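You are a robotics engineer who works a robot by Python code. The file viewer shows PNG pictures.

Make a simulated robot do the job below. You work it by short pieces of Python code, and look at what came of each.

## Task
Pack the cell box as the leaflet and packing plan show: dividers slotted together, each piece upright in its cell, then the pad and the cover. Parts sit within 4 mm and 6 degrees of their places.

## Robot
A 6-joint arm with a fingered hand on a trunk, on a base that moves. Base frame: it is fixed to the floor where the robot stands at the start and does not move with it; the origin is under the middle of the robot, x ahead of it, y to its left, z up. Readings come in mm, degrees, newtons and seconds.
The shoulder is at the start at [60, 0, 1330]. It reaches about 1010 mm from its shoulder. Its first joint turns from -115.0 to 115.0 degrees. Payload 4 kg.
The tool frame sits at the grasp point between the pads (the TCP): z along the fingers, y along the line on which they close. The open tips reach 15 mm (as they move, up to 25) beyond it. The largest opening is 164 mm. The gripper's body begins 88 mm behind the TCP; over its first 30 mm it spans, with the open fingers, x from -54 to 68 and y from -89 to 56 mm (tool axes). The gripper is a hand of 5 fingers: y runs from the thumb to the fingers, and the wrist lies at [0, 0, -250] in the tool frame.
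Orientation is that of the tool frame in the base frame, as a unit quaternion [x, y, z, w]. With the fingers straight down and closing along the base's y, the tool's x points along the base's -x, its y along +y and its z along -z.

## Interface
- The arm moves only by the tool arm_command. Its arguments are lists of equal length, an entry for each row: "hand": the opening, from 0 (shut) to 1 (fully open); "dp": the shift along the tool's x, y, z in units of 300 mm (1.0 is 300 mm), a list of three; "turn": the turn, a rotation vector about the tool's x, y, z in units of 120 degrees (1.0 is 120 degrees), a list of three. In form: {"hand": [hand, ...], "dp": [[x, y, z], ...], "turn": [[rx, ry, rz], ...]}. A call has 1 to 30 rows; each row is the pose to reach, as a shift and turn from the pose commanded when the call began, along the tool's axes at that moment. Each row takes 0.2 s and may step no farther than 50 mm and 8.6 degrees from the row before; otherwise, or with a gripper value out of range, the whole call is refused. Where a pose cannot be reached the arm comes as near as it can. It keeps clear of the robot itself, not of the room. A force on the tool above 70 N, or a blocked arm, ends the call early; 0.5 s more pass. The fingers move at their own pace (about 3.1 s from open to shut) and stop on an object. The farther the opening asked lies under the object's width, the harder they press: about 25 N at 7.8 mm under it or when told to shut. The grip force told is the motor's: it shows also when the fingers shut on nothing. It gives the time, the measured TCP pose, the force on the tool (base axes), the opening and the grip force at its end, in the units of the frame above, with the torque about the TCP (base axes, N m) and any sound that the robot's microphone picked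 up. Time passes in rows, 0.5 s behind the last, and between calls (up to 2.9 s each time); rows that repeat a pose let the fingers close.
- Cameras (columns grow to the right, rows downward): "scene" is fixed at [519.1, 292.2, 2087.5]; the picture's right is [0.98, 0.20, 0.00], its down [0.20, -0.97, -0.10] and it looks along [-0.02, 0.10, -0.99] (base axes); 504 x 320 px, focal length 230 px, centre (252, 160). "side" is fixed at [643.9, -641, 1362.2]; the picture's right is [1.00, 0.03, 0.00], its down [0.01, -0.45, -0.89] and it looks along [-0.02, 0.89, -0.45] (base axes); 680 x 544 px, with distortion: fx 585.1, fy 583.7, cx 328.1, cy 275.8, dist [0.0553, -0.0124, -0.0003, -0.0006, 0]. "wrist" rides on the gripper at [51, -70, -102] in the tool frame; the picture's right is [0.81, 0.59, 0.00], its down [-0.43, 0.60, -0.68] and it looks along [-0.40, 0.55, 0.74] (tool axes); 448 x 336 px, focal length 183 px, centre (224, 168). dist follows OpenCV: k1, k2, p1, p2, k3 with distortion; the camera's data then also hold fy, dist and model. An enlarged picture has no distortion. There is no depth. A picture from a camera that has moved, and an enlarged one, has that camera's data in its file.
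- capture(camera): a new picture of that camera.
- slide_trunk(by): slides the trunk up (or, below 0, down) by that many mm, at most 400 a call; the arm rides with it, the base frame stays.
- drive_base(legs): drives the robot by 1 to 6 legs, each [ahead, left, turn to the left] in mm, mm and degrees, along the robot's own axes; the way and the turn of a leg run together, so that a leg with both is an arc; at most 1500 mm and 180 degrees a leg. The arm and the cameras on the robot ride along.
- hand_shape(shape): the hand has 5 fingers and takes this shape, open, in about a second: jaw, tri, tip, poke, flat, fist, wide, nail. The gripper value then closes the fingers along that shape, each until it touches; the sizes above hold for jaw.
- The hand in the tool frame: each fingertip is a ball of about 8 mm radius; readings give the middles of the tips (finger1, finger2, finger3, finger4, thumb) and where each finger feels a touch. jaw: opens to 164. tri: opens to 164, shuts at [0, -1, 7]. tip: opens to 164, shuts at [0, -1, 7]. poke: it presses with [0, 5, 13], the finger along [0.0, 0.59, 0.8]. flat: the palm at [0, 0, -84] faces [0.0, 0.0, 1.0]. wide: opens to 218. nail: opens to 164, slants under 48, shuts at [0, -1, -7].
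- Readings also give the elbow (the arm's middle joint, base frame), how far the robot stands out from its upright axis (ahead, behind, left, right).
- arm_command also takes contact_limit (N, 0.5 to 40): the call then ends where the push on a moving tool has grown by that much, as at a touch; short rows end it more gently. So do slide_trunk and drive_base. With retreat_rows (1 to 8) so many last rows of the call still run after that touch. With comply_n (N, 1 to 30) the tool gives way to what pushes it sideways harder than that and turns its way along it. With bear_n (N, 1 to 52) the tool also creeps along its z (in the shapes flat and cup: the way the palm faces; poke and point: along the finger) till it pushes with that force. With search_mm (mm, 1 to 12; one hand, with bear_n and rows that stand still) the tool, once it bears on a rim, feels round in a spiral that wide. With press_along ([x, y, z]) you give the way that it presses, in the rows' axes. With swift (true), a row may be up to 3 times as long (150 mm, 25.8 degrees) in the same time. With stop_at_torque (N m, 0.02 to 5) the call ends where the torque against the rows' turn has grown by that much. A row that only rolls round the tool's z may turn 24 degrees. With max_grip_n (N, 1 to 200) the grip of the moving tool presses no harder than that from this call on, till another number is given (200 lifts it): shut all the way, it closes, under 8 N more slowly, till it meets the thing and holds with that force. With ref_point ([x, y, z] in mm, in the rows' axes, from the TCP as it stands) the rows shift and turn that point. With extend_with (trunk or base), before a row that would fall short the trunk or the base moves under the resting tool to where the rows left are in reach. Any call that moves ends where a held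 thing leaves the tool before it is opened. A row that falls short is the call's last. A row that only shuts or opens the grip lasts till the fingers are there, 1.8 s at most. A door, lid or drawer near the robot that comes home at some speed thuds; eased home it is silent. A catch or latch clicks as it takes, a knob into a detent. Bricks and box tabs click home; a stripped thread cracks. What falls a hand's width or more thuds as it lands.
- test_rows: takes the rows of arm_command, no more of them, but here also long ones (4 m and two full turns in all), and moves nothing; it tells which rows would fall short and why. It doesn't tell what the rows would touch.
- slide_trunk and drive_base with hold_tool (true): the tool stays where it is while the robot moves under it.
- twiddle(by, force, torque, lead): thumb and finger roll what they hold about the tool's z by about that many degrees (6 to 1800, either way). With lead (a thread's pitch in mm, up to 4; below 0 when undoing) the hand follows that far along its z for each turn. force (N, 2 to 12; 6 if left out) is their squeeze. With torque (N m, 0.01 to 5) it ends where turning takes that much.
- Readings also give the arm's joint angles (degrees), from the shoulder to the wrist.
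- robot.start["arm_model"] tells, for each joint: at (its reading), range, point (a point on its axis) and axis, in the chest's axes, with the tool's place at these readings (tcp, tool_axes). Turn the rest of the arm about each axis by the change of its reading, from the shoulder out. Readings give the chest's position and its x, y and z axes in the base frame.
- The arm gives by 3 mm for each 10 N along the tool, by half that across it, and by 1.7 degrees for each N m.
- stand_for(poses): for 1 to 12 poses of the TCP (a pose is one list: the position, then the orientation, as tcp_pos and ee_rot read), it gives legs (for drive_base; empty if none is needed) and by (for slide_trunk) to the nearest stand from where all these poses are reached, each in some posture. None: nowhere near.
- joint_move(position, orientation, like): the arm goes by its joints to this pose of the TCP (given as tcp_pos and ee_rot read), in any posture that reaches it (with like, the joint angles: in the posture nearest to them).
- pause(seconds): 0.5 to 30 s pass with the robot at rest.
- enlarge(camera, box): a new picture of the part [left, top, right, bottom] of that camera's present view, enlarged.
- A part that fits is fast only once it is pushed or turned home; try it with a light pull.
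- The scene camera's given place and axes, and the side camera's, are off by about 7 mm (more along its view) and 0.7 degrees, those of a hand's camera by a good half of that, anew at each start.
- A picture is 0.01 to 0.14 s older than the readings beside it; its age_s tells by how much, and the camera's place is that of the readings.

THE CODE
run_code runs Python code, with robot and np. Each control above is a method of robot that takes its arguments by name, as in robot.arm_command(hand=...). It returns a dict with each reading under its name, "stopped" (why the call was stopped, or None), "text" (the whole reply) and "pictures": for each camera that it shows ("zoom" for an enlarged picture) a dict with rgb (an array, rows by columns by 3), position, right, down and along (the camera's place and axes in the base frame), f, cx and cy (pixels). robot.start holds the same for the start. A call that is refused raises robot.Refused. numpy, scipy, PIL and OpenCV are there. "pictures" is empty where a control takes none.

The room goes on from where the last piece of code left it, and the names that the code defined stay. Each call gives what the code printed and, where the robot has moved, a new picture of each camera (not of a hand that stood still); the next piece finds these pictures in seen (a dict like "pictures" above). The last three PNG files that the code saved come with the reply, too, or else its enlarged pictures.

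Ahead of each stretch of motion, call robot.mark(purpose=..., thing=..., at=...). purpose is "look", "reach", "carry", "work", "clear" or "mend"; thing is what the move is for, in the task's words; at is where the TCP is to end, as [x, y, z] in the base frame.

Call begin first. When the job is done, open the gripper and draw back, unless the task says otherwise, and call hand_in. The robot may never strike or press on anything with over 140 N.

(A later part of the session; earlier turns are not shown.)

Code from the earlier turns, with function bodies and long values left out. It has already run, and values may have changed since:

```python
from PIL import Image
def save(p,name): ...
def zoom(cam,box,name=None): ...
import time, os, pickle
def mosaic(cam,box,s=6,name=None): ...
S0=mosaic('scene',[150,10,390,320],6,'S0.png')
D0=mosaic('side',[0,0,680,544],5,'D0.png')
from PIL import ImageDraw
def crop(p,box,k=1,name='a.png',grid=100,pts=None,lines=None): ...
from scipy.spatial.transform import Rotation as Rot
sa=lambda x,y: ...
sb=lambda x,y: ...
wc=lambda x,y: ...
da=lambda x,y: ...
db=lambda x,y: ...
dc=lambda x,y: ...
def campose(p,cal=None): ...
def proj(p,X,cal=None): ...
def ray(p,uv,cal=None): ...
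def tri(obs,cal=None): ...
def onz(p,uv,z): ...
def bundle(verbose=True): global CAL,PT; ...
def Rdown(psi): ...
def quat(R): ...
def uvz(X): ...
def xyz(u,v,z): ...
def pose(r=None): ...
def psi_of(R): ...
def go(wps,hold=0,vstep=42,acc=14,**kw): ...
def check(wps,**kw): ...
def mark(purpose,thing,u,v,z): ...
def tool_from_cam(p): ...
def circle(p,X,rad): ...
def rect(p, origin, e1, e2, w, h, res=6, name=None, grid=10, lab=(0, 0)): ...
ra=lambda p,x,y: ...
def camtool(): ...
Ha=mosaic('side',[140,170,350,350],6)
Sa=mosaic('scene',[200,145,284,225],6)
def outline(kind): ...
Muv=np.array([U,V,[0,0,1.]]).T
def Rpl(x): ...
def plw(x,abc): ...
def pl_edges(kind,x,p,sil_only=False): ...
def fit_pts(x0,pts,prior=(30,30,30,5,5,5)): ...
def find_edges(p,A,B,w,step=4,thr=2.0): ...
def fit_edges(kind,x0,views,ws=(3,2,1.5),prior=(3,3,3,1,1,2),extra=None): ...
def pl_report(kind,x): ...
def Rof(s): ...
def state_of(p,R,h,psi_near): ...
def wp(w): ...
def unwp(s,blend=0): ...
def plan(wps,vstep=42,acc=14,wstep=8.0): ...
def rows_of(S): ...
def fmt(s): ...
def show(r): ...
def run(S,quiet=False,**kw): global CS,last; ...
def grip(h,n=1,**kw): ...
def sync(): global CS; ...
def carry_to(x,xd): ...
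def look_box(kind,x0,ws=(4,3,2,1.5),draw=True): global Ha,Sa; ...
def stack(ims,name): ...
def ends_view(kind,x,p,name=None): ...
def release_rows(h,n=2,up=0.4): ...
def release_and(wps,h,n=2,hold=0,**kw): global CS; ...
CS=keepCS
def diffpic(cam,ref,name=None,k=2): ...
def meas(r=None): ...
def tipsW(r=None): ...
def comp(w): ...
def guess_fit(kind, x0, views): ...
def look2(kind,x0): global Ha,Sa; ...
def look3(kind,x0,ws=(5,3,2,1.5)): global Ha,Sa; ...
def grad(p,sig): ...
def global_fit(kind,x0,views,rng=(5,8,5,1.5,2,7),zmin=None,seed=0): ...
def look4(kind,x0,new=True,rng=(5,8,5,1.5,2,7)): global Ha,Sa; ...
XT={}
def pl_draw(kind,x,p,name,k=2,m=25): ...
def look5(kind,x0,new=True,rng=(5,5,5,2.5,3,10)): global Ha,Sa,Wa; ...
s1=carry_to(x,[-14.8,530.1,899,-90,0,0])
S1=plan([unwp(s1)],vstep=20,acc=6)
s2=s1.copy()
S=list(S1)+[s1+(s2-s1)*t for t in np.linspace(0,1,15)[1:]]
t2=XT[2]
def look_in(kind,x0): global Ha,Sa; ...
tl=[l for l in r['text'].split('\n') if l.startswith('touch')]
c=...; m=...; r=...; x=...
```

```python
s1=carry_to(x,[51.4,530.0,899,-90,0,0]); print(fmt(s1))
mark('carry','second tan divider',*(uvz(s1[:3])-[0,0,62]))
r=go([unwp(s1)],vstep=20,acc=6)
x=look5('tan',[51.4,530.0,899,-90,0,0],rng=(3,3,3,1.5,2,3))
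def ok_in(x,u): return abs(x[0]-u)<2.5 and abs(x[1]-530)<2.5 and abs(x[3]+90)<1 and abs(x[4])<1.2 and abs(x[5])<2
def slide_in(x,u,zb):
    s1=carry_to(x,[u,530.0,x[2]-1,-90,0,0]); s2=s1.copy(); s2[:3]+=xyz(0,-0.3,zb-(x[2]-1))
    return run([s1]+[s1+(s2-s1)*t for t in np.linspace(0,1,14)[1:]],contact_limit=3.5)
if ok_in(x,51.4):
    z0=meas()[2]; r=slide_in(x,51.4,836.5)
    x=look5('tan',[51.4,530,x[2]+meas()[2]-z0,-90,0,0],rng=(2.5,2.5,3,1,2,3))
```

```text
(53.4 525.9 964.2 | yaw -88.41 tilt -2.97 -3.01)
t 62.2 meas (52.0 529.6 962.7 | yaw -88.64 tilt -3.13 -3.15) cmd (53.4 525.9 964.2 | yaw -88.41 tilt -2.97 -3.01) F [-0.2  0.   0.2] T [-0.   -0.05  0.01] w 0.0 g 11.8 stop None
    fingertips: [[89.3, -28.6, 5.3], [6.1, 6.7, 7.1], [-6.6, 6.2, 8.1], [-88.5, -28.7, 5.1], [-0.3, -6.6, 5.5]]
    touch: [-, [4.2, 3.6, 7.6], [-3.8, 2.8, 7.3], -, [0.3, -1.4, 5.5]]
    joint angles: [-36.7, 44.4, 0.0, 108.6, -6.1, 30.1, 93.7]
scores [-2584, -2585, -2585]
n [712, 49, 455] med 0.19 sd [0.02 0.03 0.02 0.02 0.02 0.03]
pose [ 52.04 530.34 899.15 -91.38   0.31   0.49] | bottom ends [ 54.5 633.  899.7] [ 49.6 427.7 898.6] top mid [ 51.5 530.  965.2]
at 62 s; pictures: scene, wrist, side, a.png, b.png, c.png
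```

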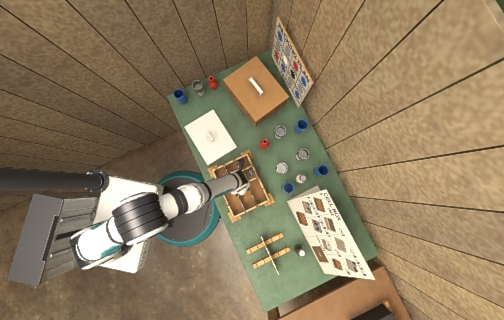

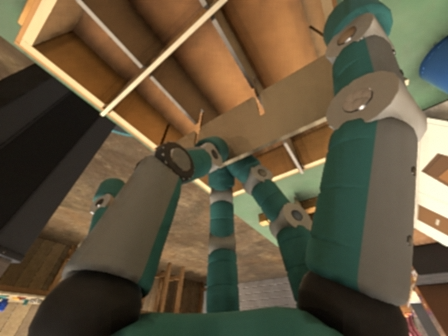

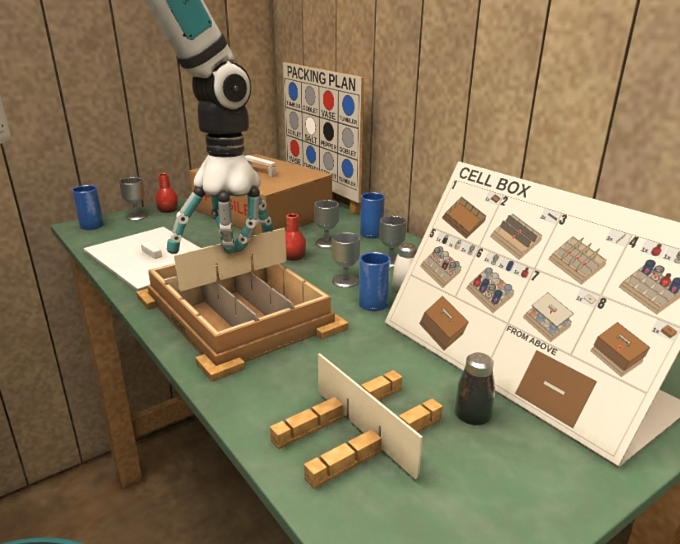

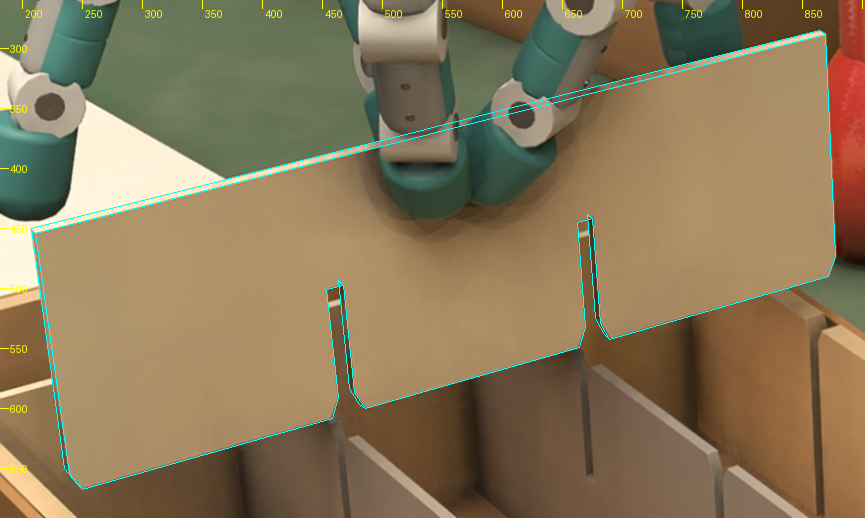

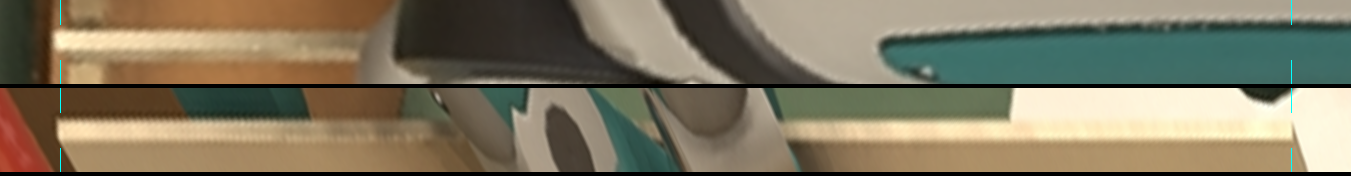

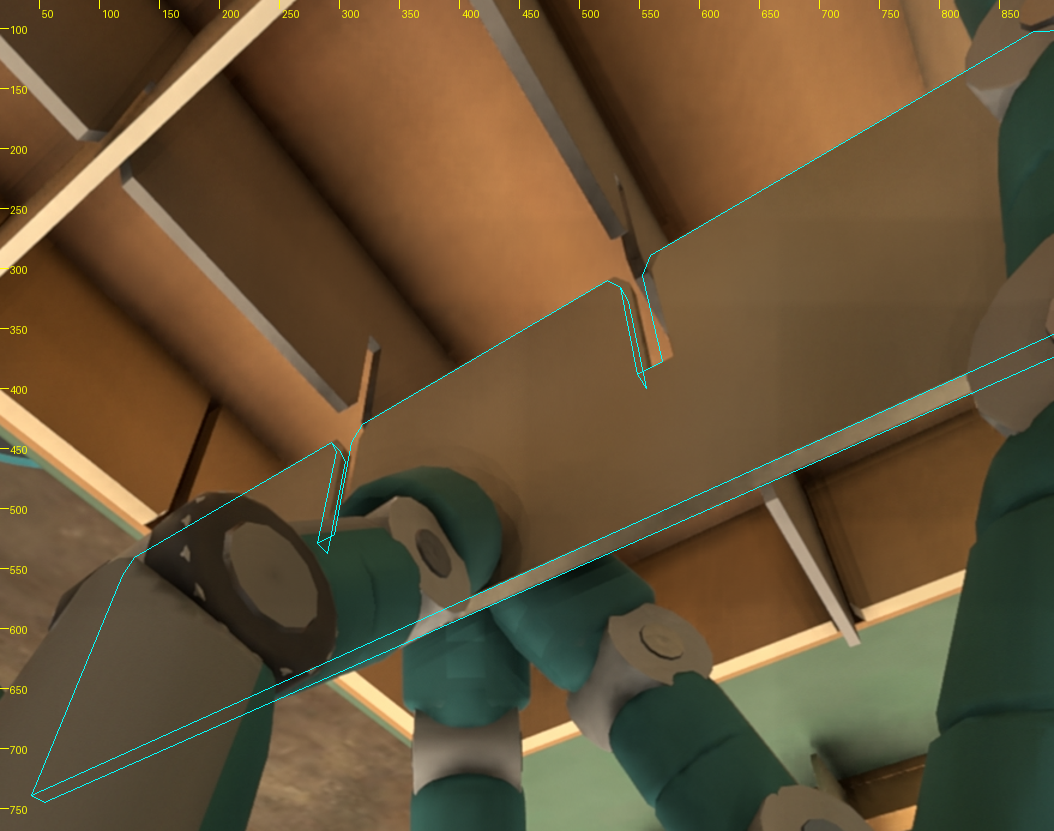

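```python
z0=meas()[2]; r=slide_in(x,51.4,836.5)
x=look5('tan',[51.4,530,x[2]+meas()[2]-z0,-90,0,0],rng=(2.5,2.5,3,1,2,3))
os.remove('c.png'); os.remove('b.png')
```

```text
t 65.4 meas (52.7 528.7 899.5 | yaw -87.27 tilt -3.44 -2.57) cmd (53.3 525.6 901.6 | yaw -87.01 tilt -3.21 -2.60) F [-0.8  0.9  0.4] T [ 0.01 -0.01 -0.01] w 0.0 g 12.1 stop None
    fingertips: [[89.3, -28.6, 5.3], [6.1, 6.7, 7.1], [-5.6, 6.5, 6.6], [-88.5, -28.7, 5.1], [-0.3, -6.6, 5.5]]
    touch: [-, [2.4, 2.7, 6.3], [-4.4, 2.0, 6.7], -, [-0.1, -2.4, 5.6]]
    joint angles: [-36.4, 53.3, 0.0, 104.9, -5.9, 25.2, 92.0]
scores [-1892, -1892, -1892]
n [487, 58, 411] med 0.23 sd [0.03 0.04 0.02 0.02 0.02 0.03]
pose [ 52.87 528.36 836.4  -90.    -0.07   1.33] | bottom ends [ 52.9 631.  836.3] [ 52.9 425.7 836.5] top mid [ 51.3 528.4 902.4]
at 65 s; pictures: scene, wrist, side, a.png
```

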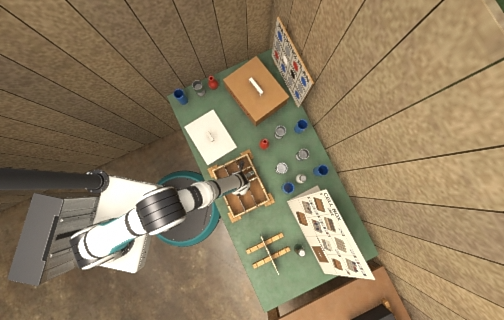

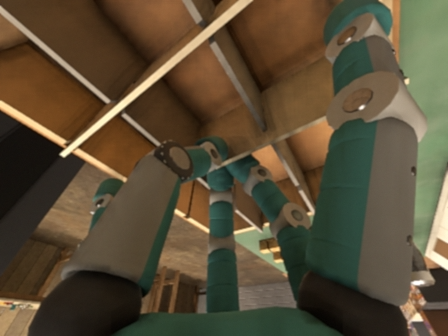

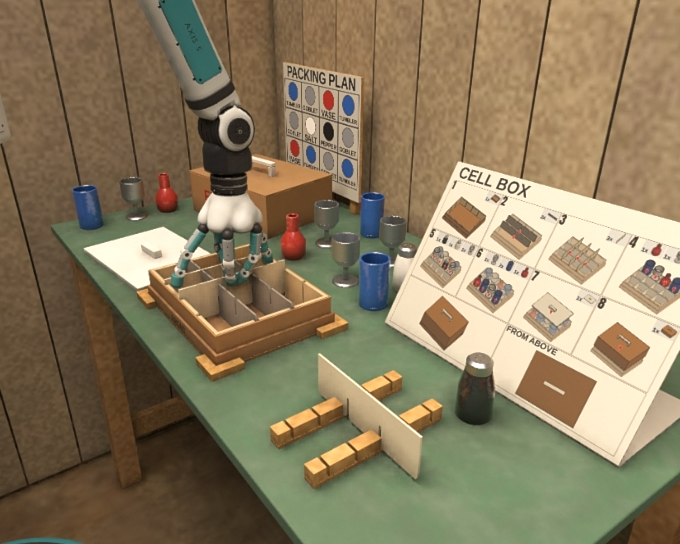

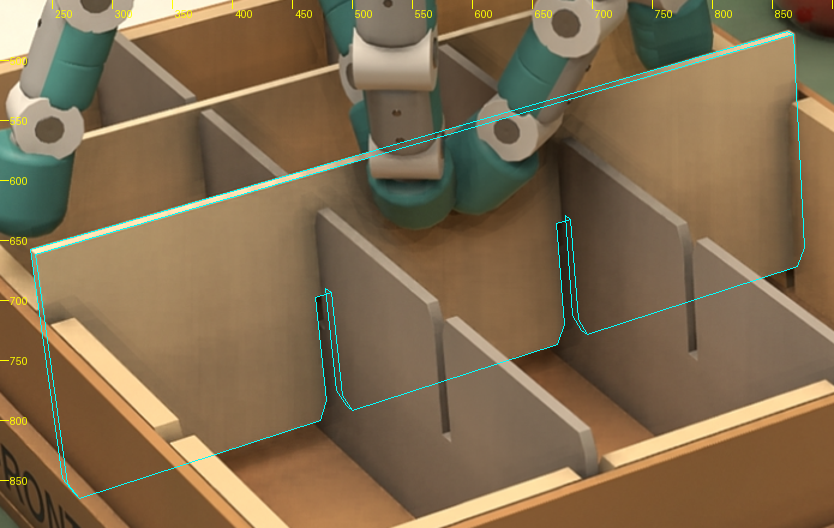

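```python
c=unwp(CS); t3=XT[3]
mark('reach','third tan divider',t3[0],t3[1]-1.0,925)
r=release_and([(c[0],c[1],950,c[3],0.14,(25,50),(-1,-1)),(t3[0]+1,t3[1]-2.5,945,0.4,0.14,(60,18)),(t3[0]+1,t3[1]-2.5,925,0.4,0.14)],0.14,acc=12)
x=look_in('tan',[51.3,530,828,-90,0,0])
```

```text
t 70.5 meas (435.7 513.4 924.7 | yaw 0.19 tilt -0.01 -0.27) cmd (436.0 512.6 925.0 | yaw 0.40 tilt 0.00 0.00) F [-0.6 -0.7 -0.7] T [0.02 0.01 0.01] w 23.7 g 0.1 stop None
    fingertips: [[113.2, -36.1, -9.9], [12.5, 16.3, 6.1], [-12.6, 16.1, 7.5], [-112.7, -35.9, -10.6], [-0.6, -19.4, 5.7]]
    joint angles: [3.5, 61.2, 0.0, 80.2, -0.2, 38.4, -40.6]
n [447, 120] med 0.06 sd [0.12 0.08 0.06 0.07 0.04 0.12]
pose [ 49.84 529.82 827.88 -89.98  -0.08  -0.95] | bottom ends [ 49.8 632.5 827.7] [ 49.9 427.2 828. ] top mid [ 50.9 529.9 893.9]
at 71 s; pictures: scene, wrist, side, a.png
```

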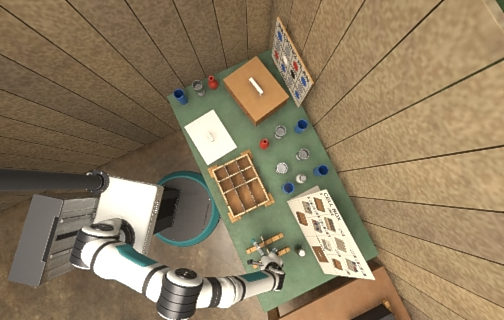

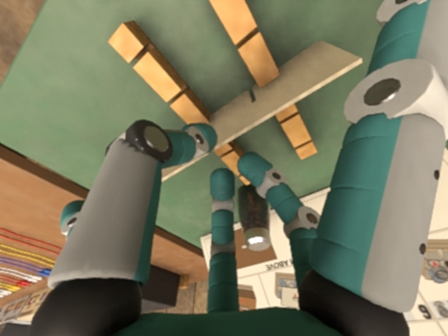

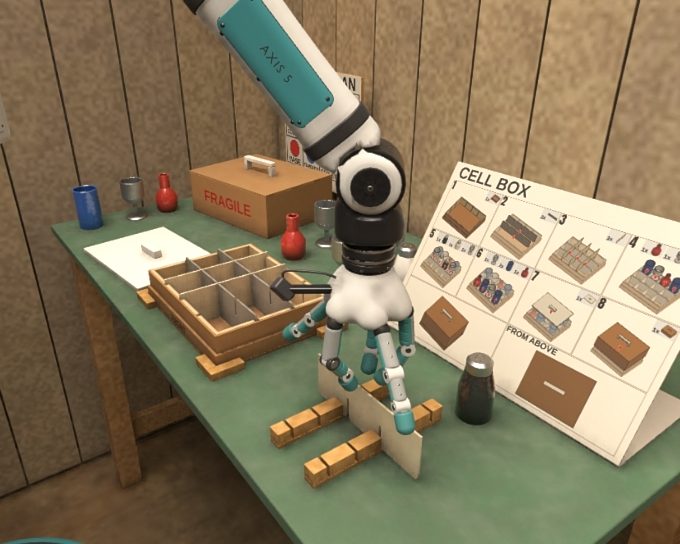

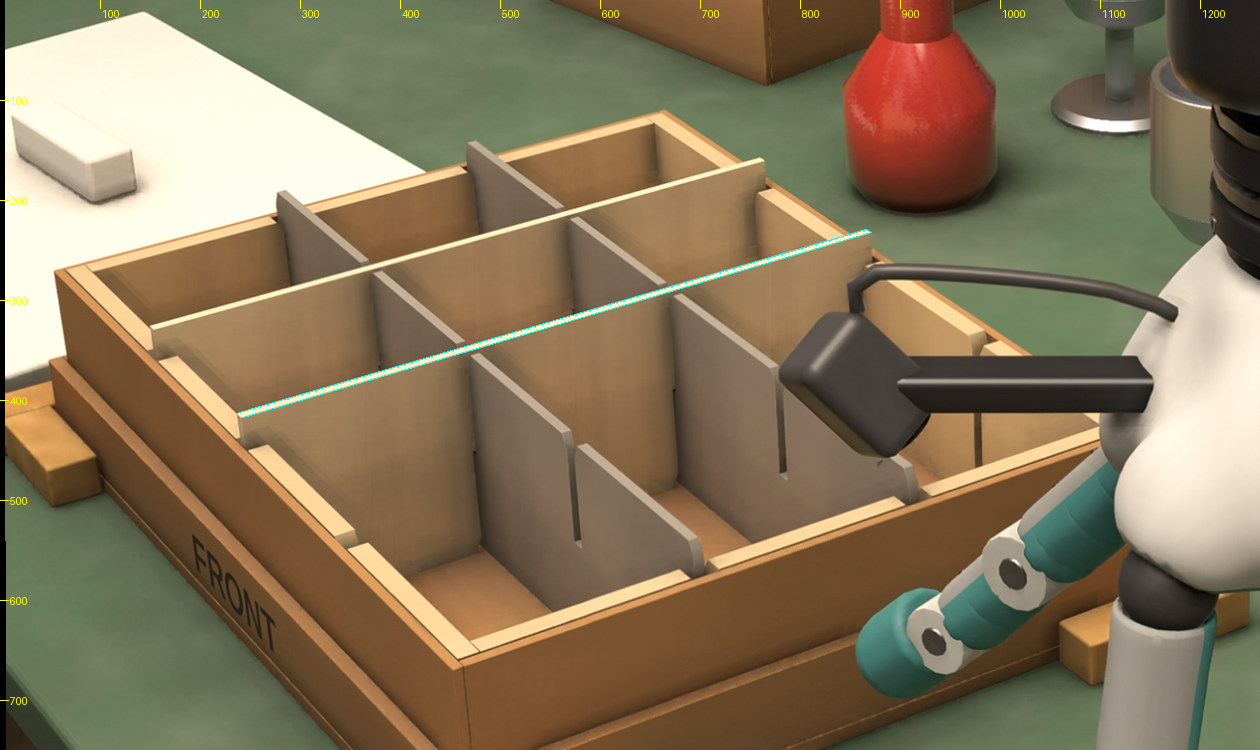

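```python
def shift_to(u,v,z,h=None,blend=0):
    """same commanded orientation, position corrected by the present offset"""
    s=CS.copy(); s[:3]+=xyz(u,v,z)-meas()[:3]
    if h is not None: s[4]=h
    return unwp(s,blend)
mark('reach','third tan divider',t3[0],t3[1]-1.2,892.5)
r=go([shift_to(t3[0],t3[1]-1.4,893.3)],vstep=25,acc=10)
r=grip(0.004,1,max_grip_n=12)
tl=[l for l in r['text'].split('\n') if l.startswith('touch')]
if tl and r['grasp_force']>8:
    c=unwp(CS); rel=t3[:3]-uvz(meas()[:3]); print(rel)
    mark('carry','third tan divider',117.4,531,964)
    r=go([(c[0],c[1],982,c[3],0.004,(35,45)),(118.5,527.5,982,-89.3,0.004,(60,16),(0,-4)),(118.5,527.5,966,-89.3,0.004,0,(0,-4))],acc=10,hold=1)
    m=uvz(meas()[:3])
    x=look5('tan',[m[0],m[1],m[2]-62,-90,0,0],rng=(5,6,5,2.5,4,8))
```

```text
t 71.7 meas (434.5 513.2 891.8 | yaw 0.22 tilt -0.05 -0.26) cmd (435.3 512.9 893.6 | yaw 0.40 tilt 0.00 0.00) F [ 0.7 -0.1 -0.3] T [-0.01 -0.    0.01] w 23.7 g 0.0 stop None
    fingertips: [[113.2, -36.1, -9.9], [12.5, 16.3, 6.1], [-12.6, 16.1, 7.5], [-112.7, -35.9, -10.6], [-0.6, -19.4, 5.7]]
    joint angles: [3.3, 65.1, 0.0, 78.0, -0.3, 36.6, -40.4]
t 73.2 meas (434.5 513.3 891.6 | yaw 0.22 tilt -0.03 -0.26) cmd (435.3 512.9 893.6 | yaw 0.40 tilt 0.00 0.00) F [ 0.1  0.6 -0.8] T [0.02 0.01 0.01] w 0.0 g 12.1 stop None
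    mean force: [-0.15, 0.17, 0.36]
    fingertips: [[108.7, -36.3, -6.7], [7.4, 6.8, 7.8], [-4.8, 5.0, 9.2], [-109.9, -35.5, -8.4], [-0.2, -7.4, 6.0]]
    touch: [-, [3.7, 3.5, 7.9], [-2.5, 2.6, 9.0], -, [0.5, -0.8, 5.7]]
    joint angles: [3.3, 65.1, 0.0, 78.1, -0.2, 36.6, -40.4]
[  0.52404685   1.74394067 -62.3677054 ]
t 77.4 meas (117.2 529.6 965.0 | yaw -89.43 tilt 0.03 -3.92) cmd (118.5 527.5 966.0 | yaw -89.30 tilt 0.00 -4.00) F [-0.9 -0.2  0.3] T [-0.02  0.02  0.03] w 0.0 g 11.7 stop None
    fingertips: [[99.3, -31.6, 1.6], [7.5, 7.1, 7.1], [-4.8, 5.0, 9.2], [-89.1, -29.4, 5.2], [0.2, -7.1, 6.7]]
    touch: [-, -, [-3.5, 1.8, 9.1], -, [0.5, -2.5, 7.2]]
    joint angles: [-29.4, 43.3, 0.0, 110.6, -8.8, 25.7, 89.6]
scores [-1937, -1936, -1936]
n [459, 48, 240] med 0.54 sd [0.06 0.04 0.03 0.04 0.04 0.07]
pose [116.82 531.8  902.21 -90.89   4.54  -0.19] | bottom ends [118.4 634.1 910.3] [115.2 429.5 894.1] top mid [117.  526.6 968. ]
at 77 s; pictures: scene, wrist, side, a.png, b.png, c.png
```

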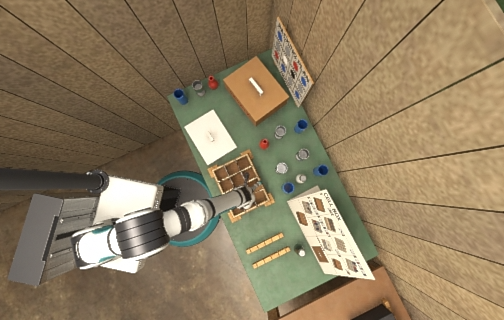

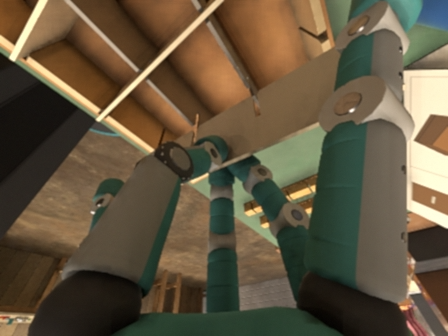

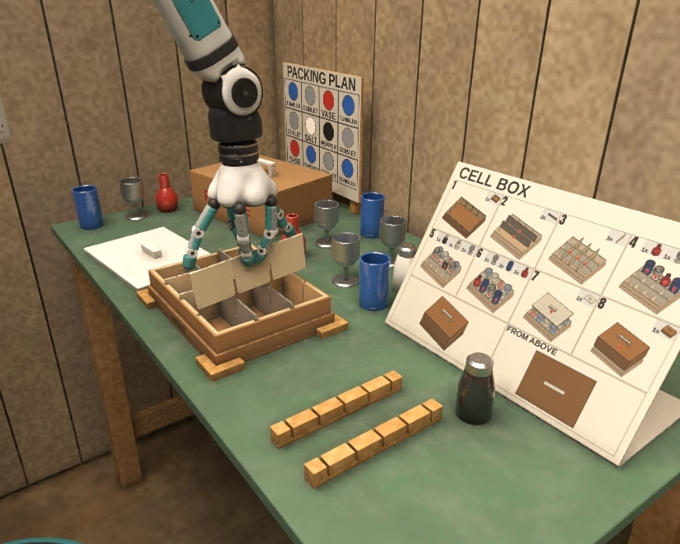

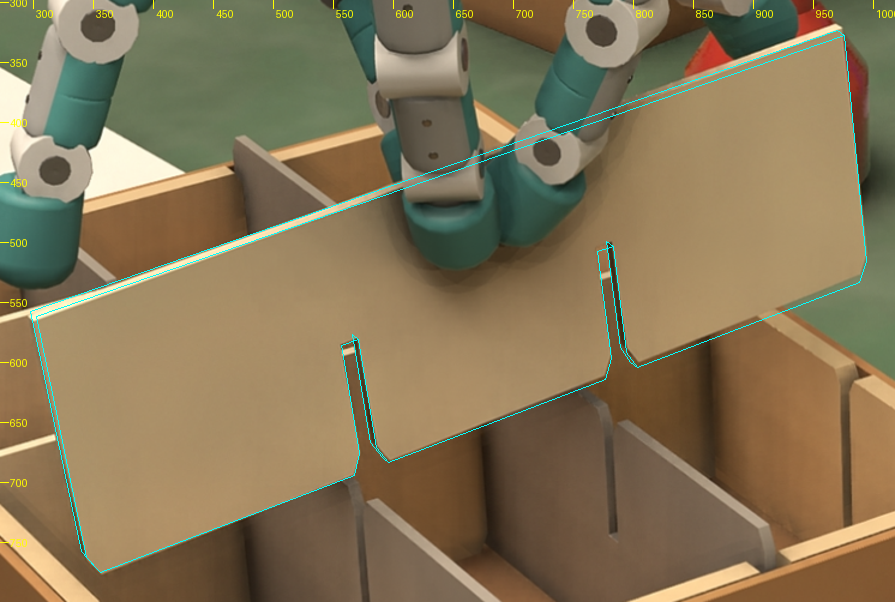

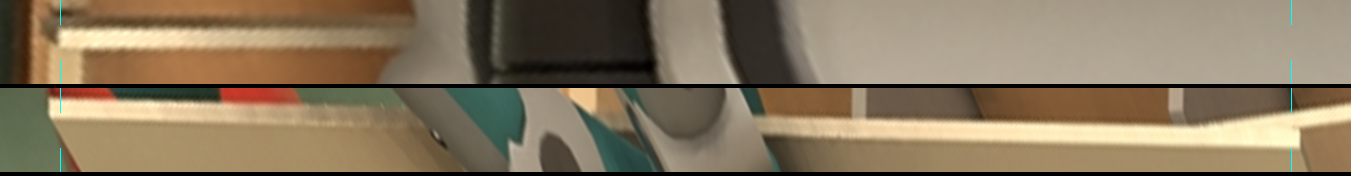

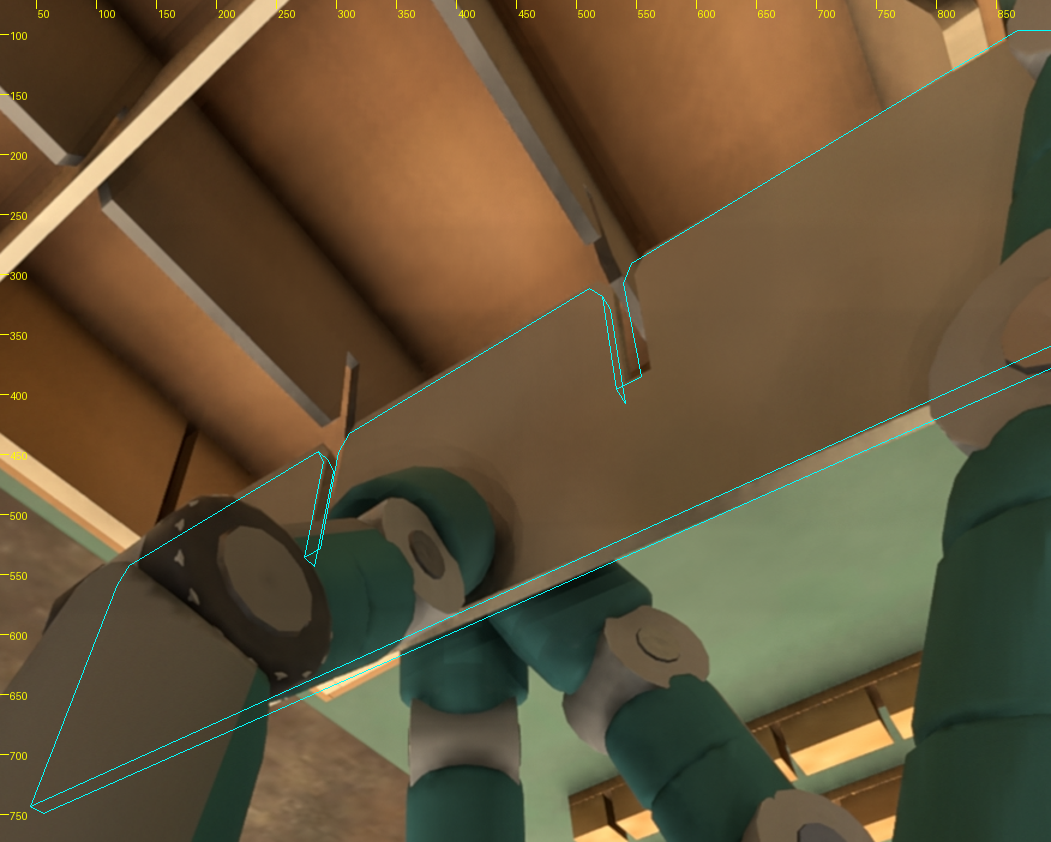

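```python
x=look5('tan',x,new=False,rng=(4,4,4,2.5,2,4))
os.remove('c.png')
```

```text
scores [-2656, -2656, -2656]
n [701, 46, 468] med 0.22 sd [0.02 0.04 0.02 0.02 0.02 0.03]
pose [115.92 532.47 902.38 -91.12   5.42  -0.3 ] | bottom ends [117.9 634.6 912.1] [113.9 430.3 892.7] top mid [116.1 526.2 968.1]
at 77 s; pictures: a.png, b.png
```

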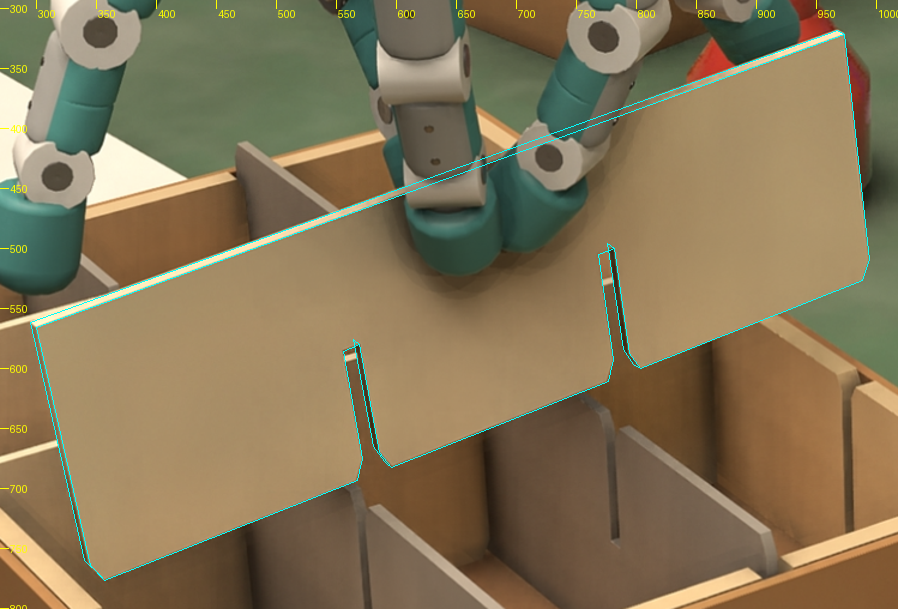

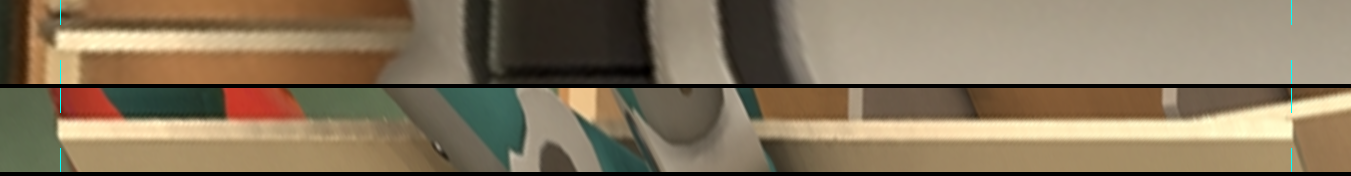

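```python
s1=carry_to(x,[117.5,530.0,899.5,-90,0,0]); print(fmt(s1))
mark('carry','third tan divider',*(uvz(s1[:3])-[0,0,57]))
r=go([unwp(s1)],vstep=20,acc=6)
x=look5('tan',[117.5,530.0,899.5,-90,0,0],rng=(3,3,3,2.5,2.5,3))
if abs(x[0]-117.5)<3 and abs(x[1]-530)<3 and abs(x[3]+90)<2 and abs(x[4])<1.5 and abs(x[5])<2:
    z0=meas()[2]; r=slide_in(x,117.5,843.5)
    x=look5('tan',[117.5,530,x[2]+meas()[2]-z0,-90,0,0],rng=(2.5,2.5,3,1,2,3))
    print(uvz(tipsW()).round(1))
os.remove('c.png')
```

```text
(119.8 531.0 963.1 | yaw -88.00 tilt -5.34 -4.31)
t 78.7 meas (120.4 532.0 961.6 | yaw -88.45 tilt -5.36 -4.45) cmd (119.8 531.0 963.1 | yaw -88.00 tilt -5.34 -4.31) F [0.7 1.5 0.3] T [-0.01  0.03  0.01] w 0.0 g 12.0 stop None
    fingertips: [[99.3, -31.6, 1.6], [7.4, 6.6, 6.1], [-4.6, 4.5, 9.5], [-89.1, -29.4, 5.2], [0.2, -7.1, 6.7]]
    touch: [-, -, [-2.8, 1.8, 7.8], -, [0.1, -2.9, 7.4]]
    joint angles: [-29.9, 46.3, 0.0, 105.0, -9.1, 33.5, 88.9]
scores [-2594, -2594, -2594]
n [770, 32, 488] med 0.22 sd [0.02 0.03 0.01 0.02 0.02 0.03]
pose [119.42 529.81 899.35 -90.35  -0.02   0.48] | bottom ends [120.  632.5 899.3] [118.8 427.2 899.4] top mid [118.9 529.8 965.3]
t 82.2 meas (117.0 533.4 910.1 | yaw -87.84 tilt -5.60 -3.81) cmd (117.0 533.4 910.1 | yaw -87.84 tilt -5.60 -3.81) F [ 1.4  0.6 -0.2] T [ 0.03  0.02 -0.01] w 0.0 g 12.1 stop stopped in row 14: the force on the tool changed by as much as was asked; the commanded pose now lies on the row's line, as far along as the tool got
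    fingertips: [[99.3, -31.6, 1.6], [6.3, 6.2, 6.9], [-4.6, 4.5, 9.5], [-89.1, -29.4, 5.2], [0.1, -9.4, 7.7]]
    touch: [-, -, [-3.0, 1.2, 8.1], -, [0.7, -4.1, 8.0]]
    joint angles: [-29.8, 53.4, 0.0, 101.7, -8.9, 30.0, 88.4]
    stopped in row 14: the force on the tool changed by as much as was asked; the commanded pose now lies on the row's line, as far along as the tool got
scores [-1965, -1964, -1964]
n [519, 65, 433] med 0.23 sd [0.03 0.04 0.02 0.02 0.02 0.03]
pose [117.04 529.39 846.93 -90.07  -1.92   1.71] | bottom ends [117.2 632.  843.5] [116.9 426.8 850.4] top mid [115.1 531.6 912.9]
[[ 82.2 630.7 896.6]
 [123.5 539.2 903. ]
 [122.3 528.  901.4]
 [ 91.1 443.1 911.9]
 [108.2 532.3 901.8]]
at 82 s; pictures: scene, wrist, side, a.png, b.png
```

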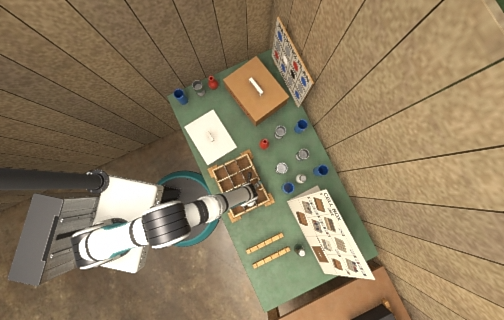

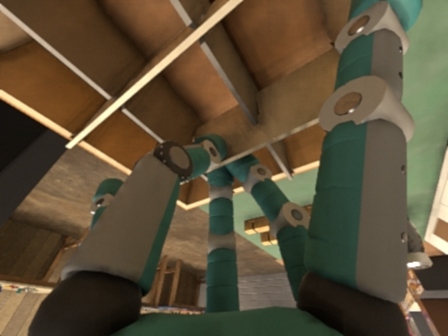

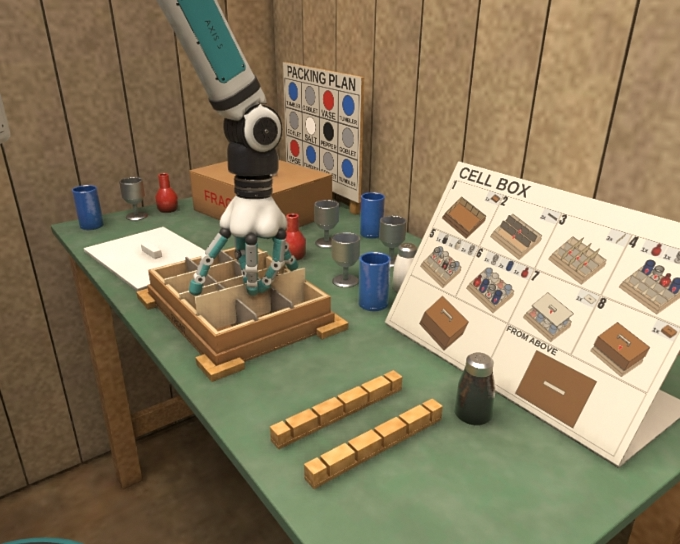

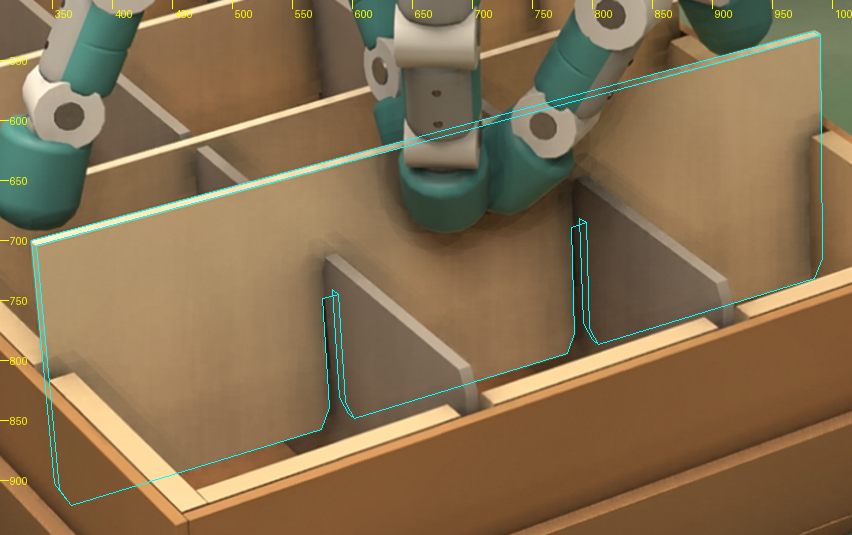

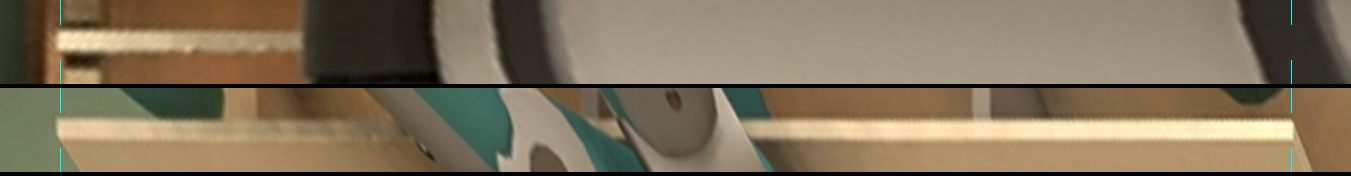

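```python
c=unwp(CS)
mark('clear','third tan divider',c[0],c[1],950)
r=release_and([(c[0],c[1],950,c[3],0.2,0,(0,0))],0.14,acc=12)
x=look_in('tan',[117.4,530,828,-90,0,0])
```

```text
t 84.8 meas (117.0 532.3 950.6 | yaw -87.71 tilt 0.05 -0.14) cmd (117.0 533.4 950.0 | yaw -87.84 tilt 0.00 0.00) F [-0.2  0.7  0. ] T [-0.03 -0.02  0.01] w 33.1 g 0.1 stop None
    fingertips: [[109.4, -34.9, -7.9], [14.6, 19.9, 7.2], [-13.8, 20.2, 5.9], [-113.4, -36.8, -11.1], [-0.4, -24.2, 5.8]]
    joint angles: [-27.6, 45.7, 0.0, 108.8, 0.0, 25.3, 78.2]
n [438, 51] med 0.23 sd [0.45 0.22 0.22 0.11 0.07 0.28]
pose [116.69 530.03 828.12 -90.23   0.1    0.22] | bottom ends [117.1 632.7 828.3] [116.3 427.4 827.9] top mid [116.4 529.9 894.1]
at 85 s; pictures: scene, wrist, side, a.png
```

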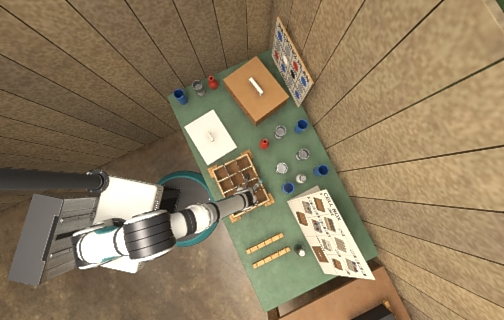

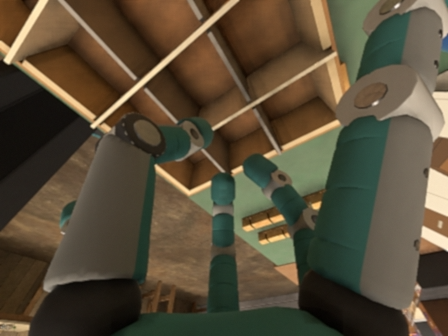

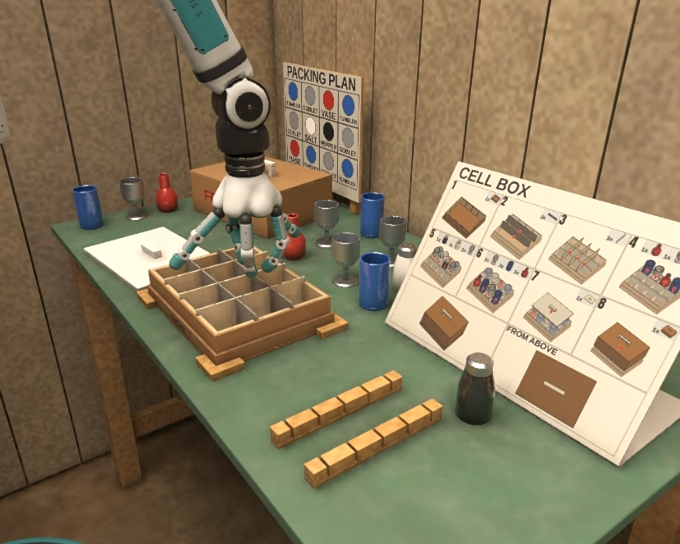

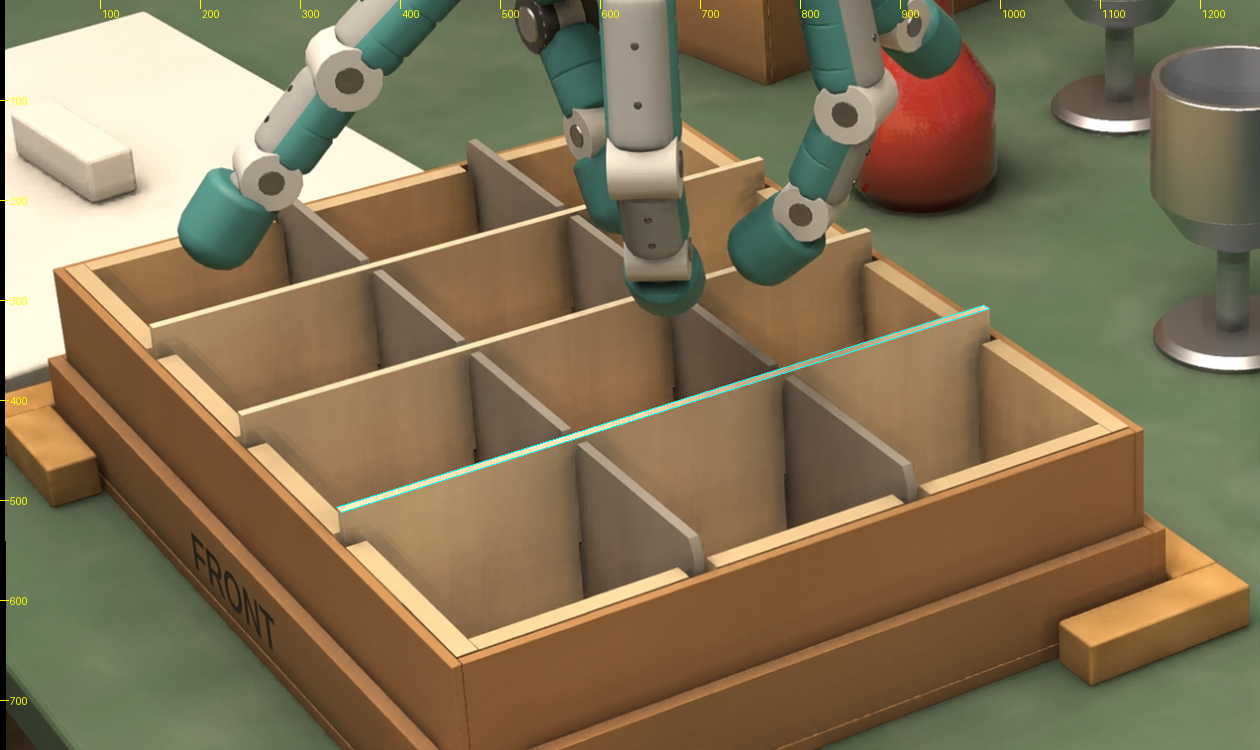

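```python
PROF={'tumbler':[(23.5,0),(25,2),(25,94)],
'goblet':[(25,0),(25,3),(5,6),(5,40),(12,40),(25,56),(25,94)],
'vase':[(21,0),(26,8),(26,36),(12,62),(12,94)],
'shaker':[(24,0),(25.5,2),(25.5,48),(18,74),(18,86),(13.5,91.5)]}
def Rsr(x): return Rot.from_rotvec(np.radians([x[3],x[4],0])).as_matrix()
def srw(x,abc): return (np.asarray(abc,float)@Rsr(x).T+x[:3])@Muv.T
def sr_samples(kind,x,p,step=2.0,prof=None):
    """visible edge points (local), tangents (local)"""
    pr=np.array(PROF[kind] if prof is None else prof,float); cl=(Muv.T@campose(p)[0]-x[:3])@Rsr(x)
    D=np.hypot(cl[0],cl[1]); a0=np.arctan2(cl[1],cl[0]); P=[];T=[];ID=[]
    for i in range(len(pr)-1):
        (r0,z0),(r1,z1)=pr[i],pr[i+1]
        if z1-z0<3: continue
        k=(r1-r0)/(z1-z0); cs=(r0+k*(cl[2]-z0))/D
        if abs(cs)>=1: continue
        for sg in (1,-1):
            a=a0+sg*np.arccos(cs); n=max(1,int(np.hypot(r1-r0,z1-z0)/step))
            for t in (np.arange(n)+.5)/n:
                r_=r0+t*(r1-r0); P.append((r_*np.cos(a),r_*np.sin(a),z0+t*(z1-z0))); T.append((k*np.cos(a),k*np.sin(a),1)); ID.append(i)
    ext=np.vstack([[0,pr[0,1]],pr,[0,pr[-1,1]]])
    for i,(r_,z_) in enumerate(pr):
        n=int(2*np.pi*r_/step)
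        for a in np.arange(n)*2*np.pi/n:
            q=np.array([r_*np.cos(a),r_*np.sin(a),z_]); vis=[]
            for A,B in ((ext[i],ext[i+1]),(ext[i+1],ext[i+2])):
                d=B-A; nn=np.array([d[1]*np.cos(a),d[1]*np.sin(a),-d[0]]); vis.append((cl-q)@nn>0)
            if vis[0]!=vis[1] or (i==len(pr)-1 and vis[1]): P.append(q); T.append((-np.sin(a),np.cos(a),0)); ID.append(100+i)
    P=np.array(P);T=np.array(T);ID=np.array(ID)
    d=cl-P; d/=np.linalg.norm(d,axis=1)[:,None]; ok=np.ones(len(P),bool)
    for s in np.arange(1.5,120,1.5):
        Q=P+d*s; rr=np.interp(Q[:,2],pr[:,1]+np.arange(len(pr))*1e-6,pr[:,0],left=0,right=0); ok&=np.hypot(Q[:,0],Q[:,1])>rr-0.4
    return P[ok],T[ok],ID[ok]
def sr_crop(kind,x,p,k=2,m=20,prof=None):
    P,T,_=sr_samples(kind,x,p,prof=prof); q=proj(p,srw(x,P)); l,t=(q.min(0)-m).astype(int); r_,b=(q.max(0)+m).astype(int)
    im=Image.fromarray(p['rgb']).crop((l,t,r_,b)).resize((int((r_-l)*k),int((b-t)*k)),Image.BICUBIC); d=ImageDraw.Draw(im)
    for u,v in q: X_,Y_=(u-l)*k,(v-t)*k; d.rectangle([X_-.6,Y_-.6,X_+.6,Y_+.6],fill=(0,255,255))
    return im
def row(ims,name):
    o=Image.new('RGB',(sum(i.width+4 for i in ims),max(i.height for i in ims))); x_=0
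    for i in ims: o.paste(i,(x_,0)); x_+=i.width+4
    o.save(name)
ZT=824.0
POS={k:np.r_[uvz(PT[k])[:2],ZT,0,0] for k in ('vase1','vase2','gobA','gobB','gobC','tumA','tumC','salt')}
POS['pepper']=np.array([488.1,666.3,ZT,0,0])
for k,uv in dict(tumD=(171,501),gobD=(284,449),tumB=(1038,960)).items(): POS[k]=np.r_[uvz(onz(S0,uv,917.5))[:2],ZT,0,0]
KIND={k:{'v':'vase','g':'goblet','t':'tumbler','s':'shaker','p':'shaker'}[k[0]] for k in POS}
Hp=mosaic('side',[425,340,538,430],6)
row([sr_crop('vase',POS['vase1'],D0,2.4),sr_crop('goblet',POS['gobA'],D0,2.2),sr_crop('tumbler',POS['tumA'],D0,2.2),sr_crop('shaker',POS['pepper'],Hp,1.5)],'a.png')
row([sr_crop(KIND[k],POS[k],S0,3,10) for k in ('vase1','gobA','tumA','tumB','salt')],'b.png')
```

```text
at 85 s; pictures: a.png, b.png
```

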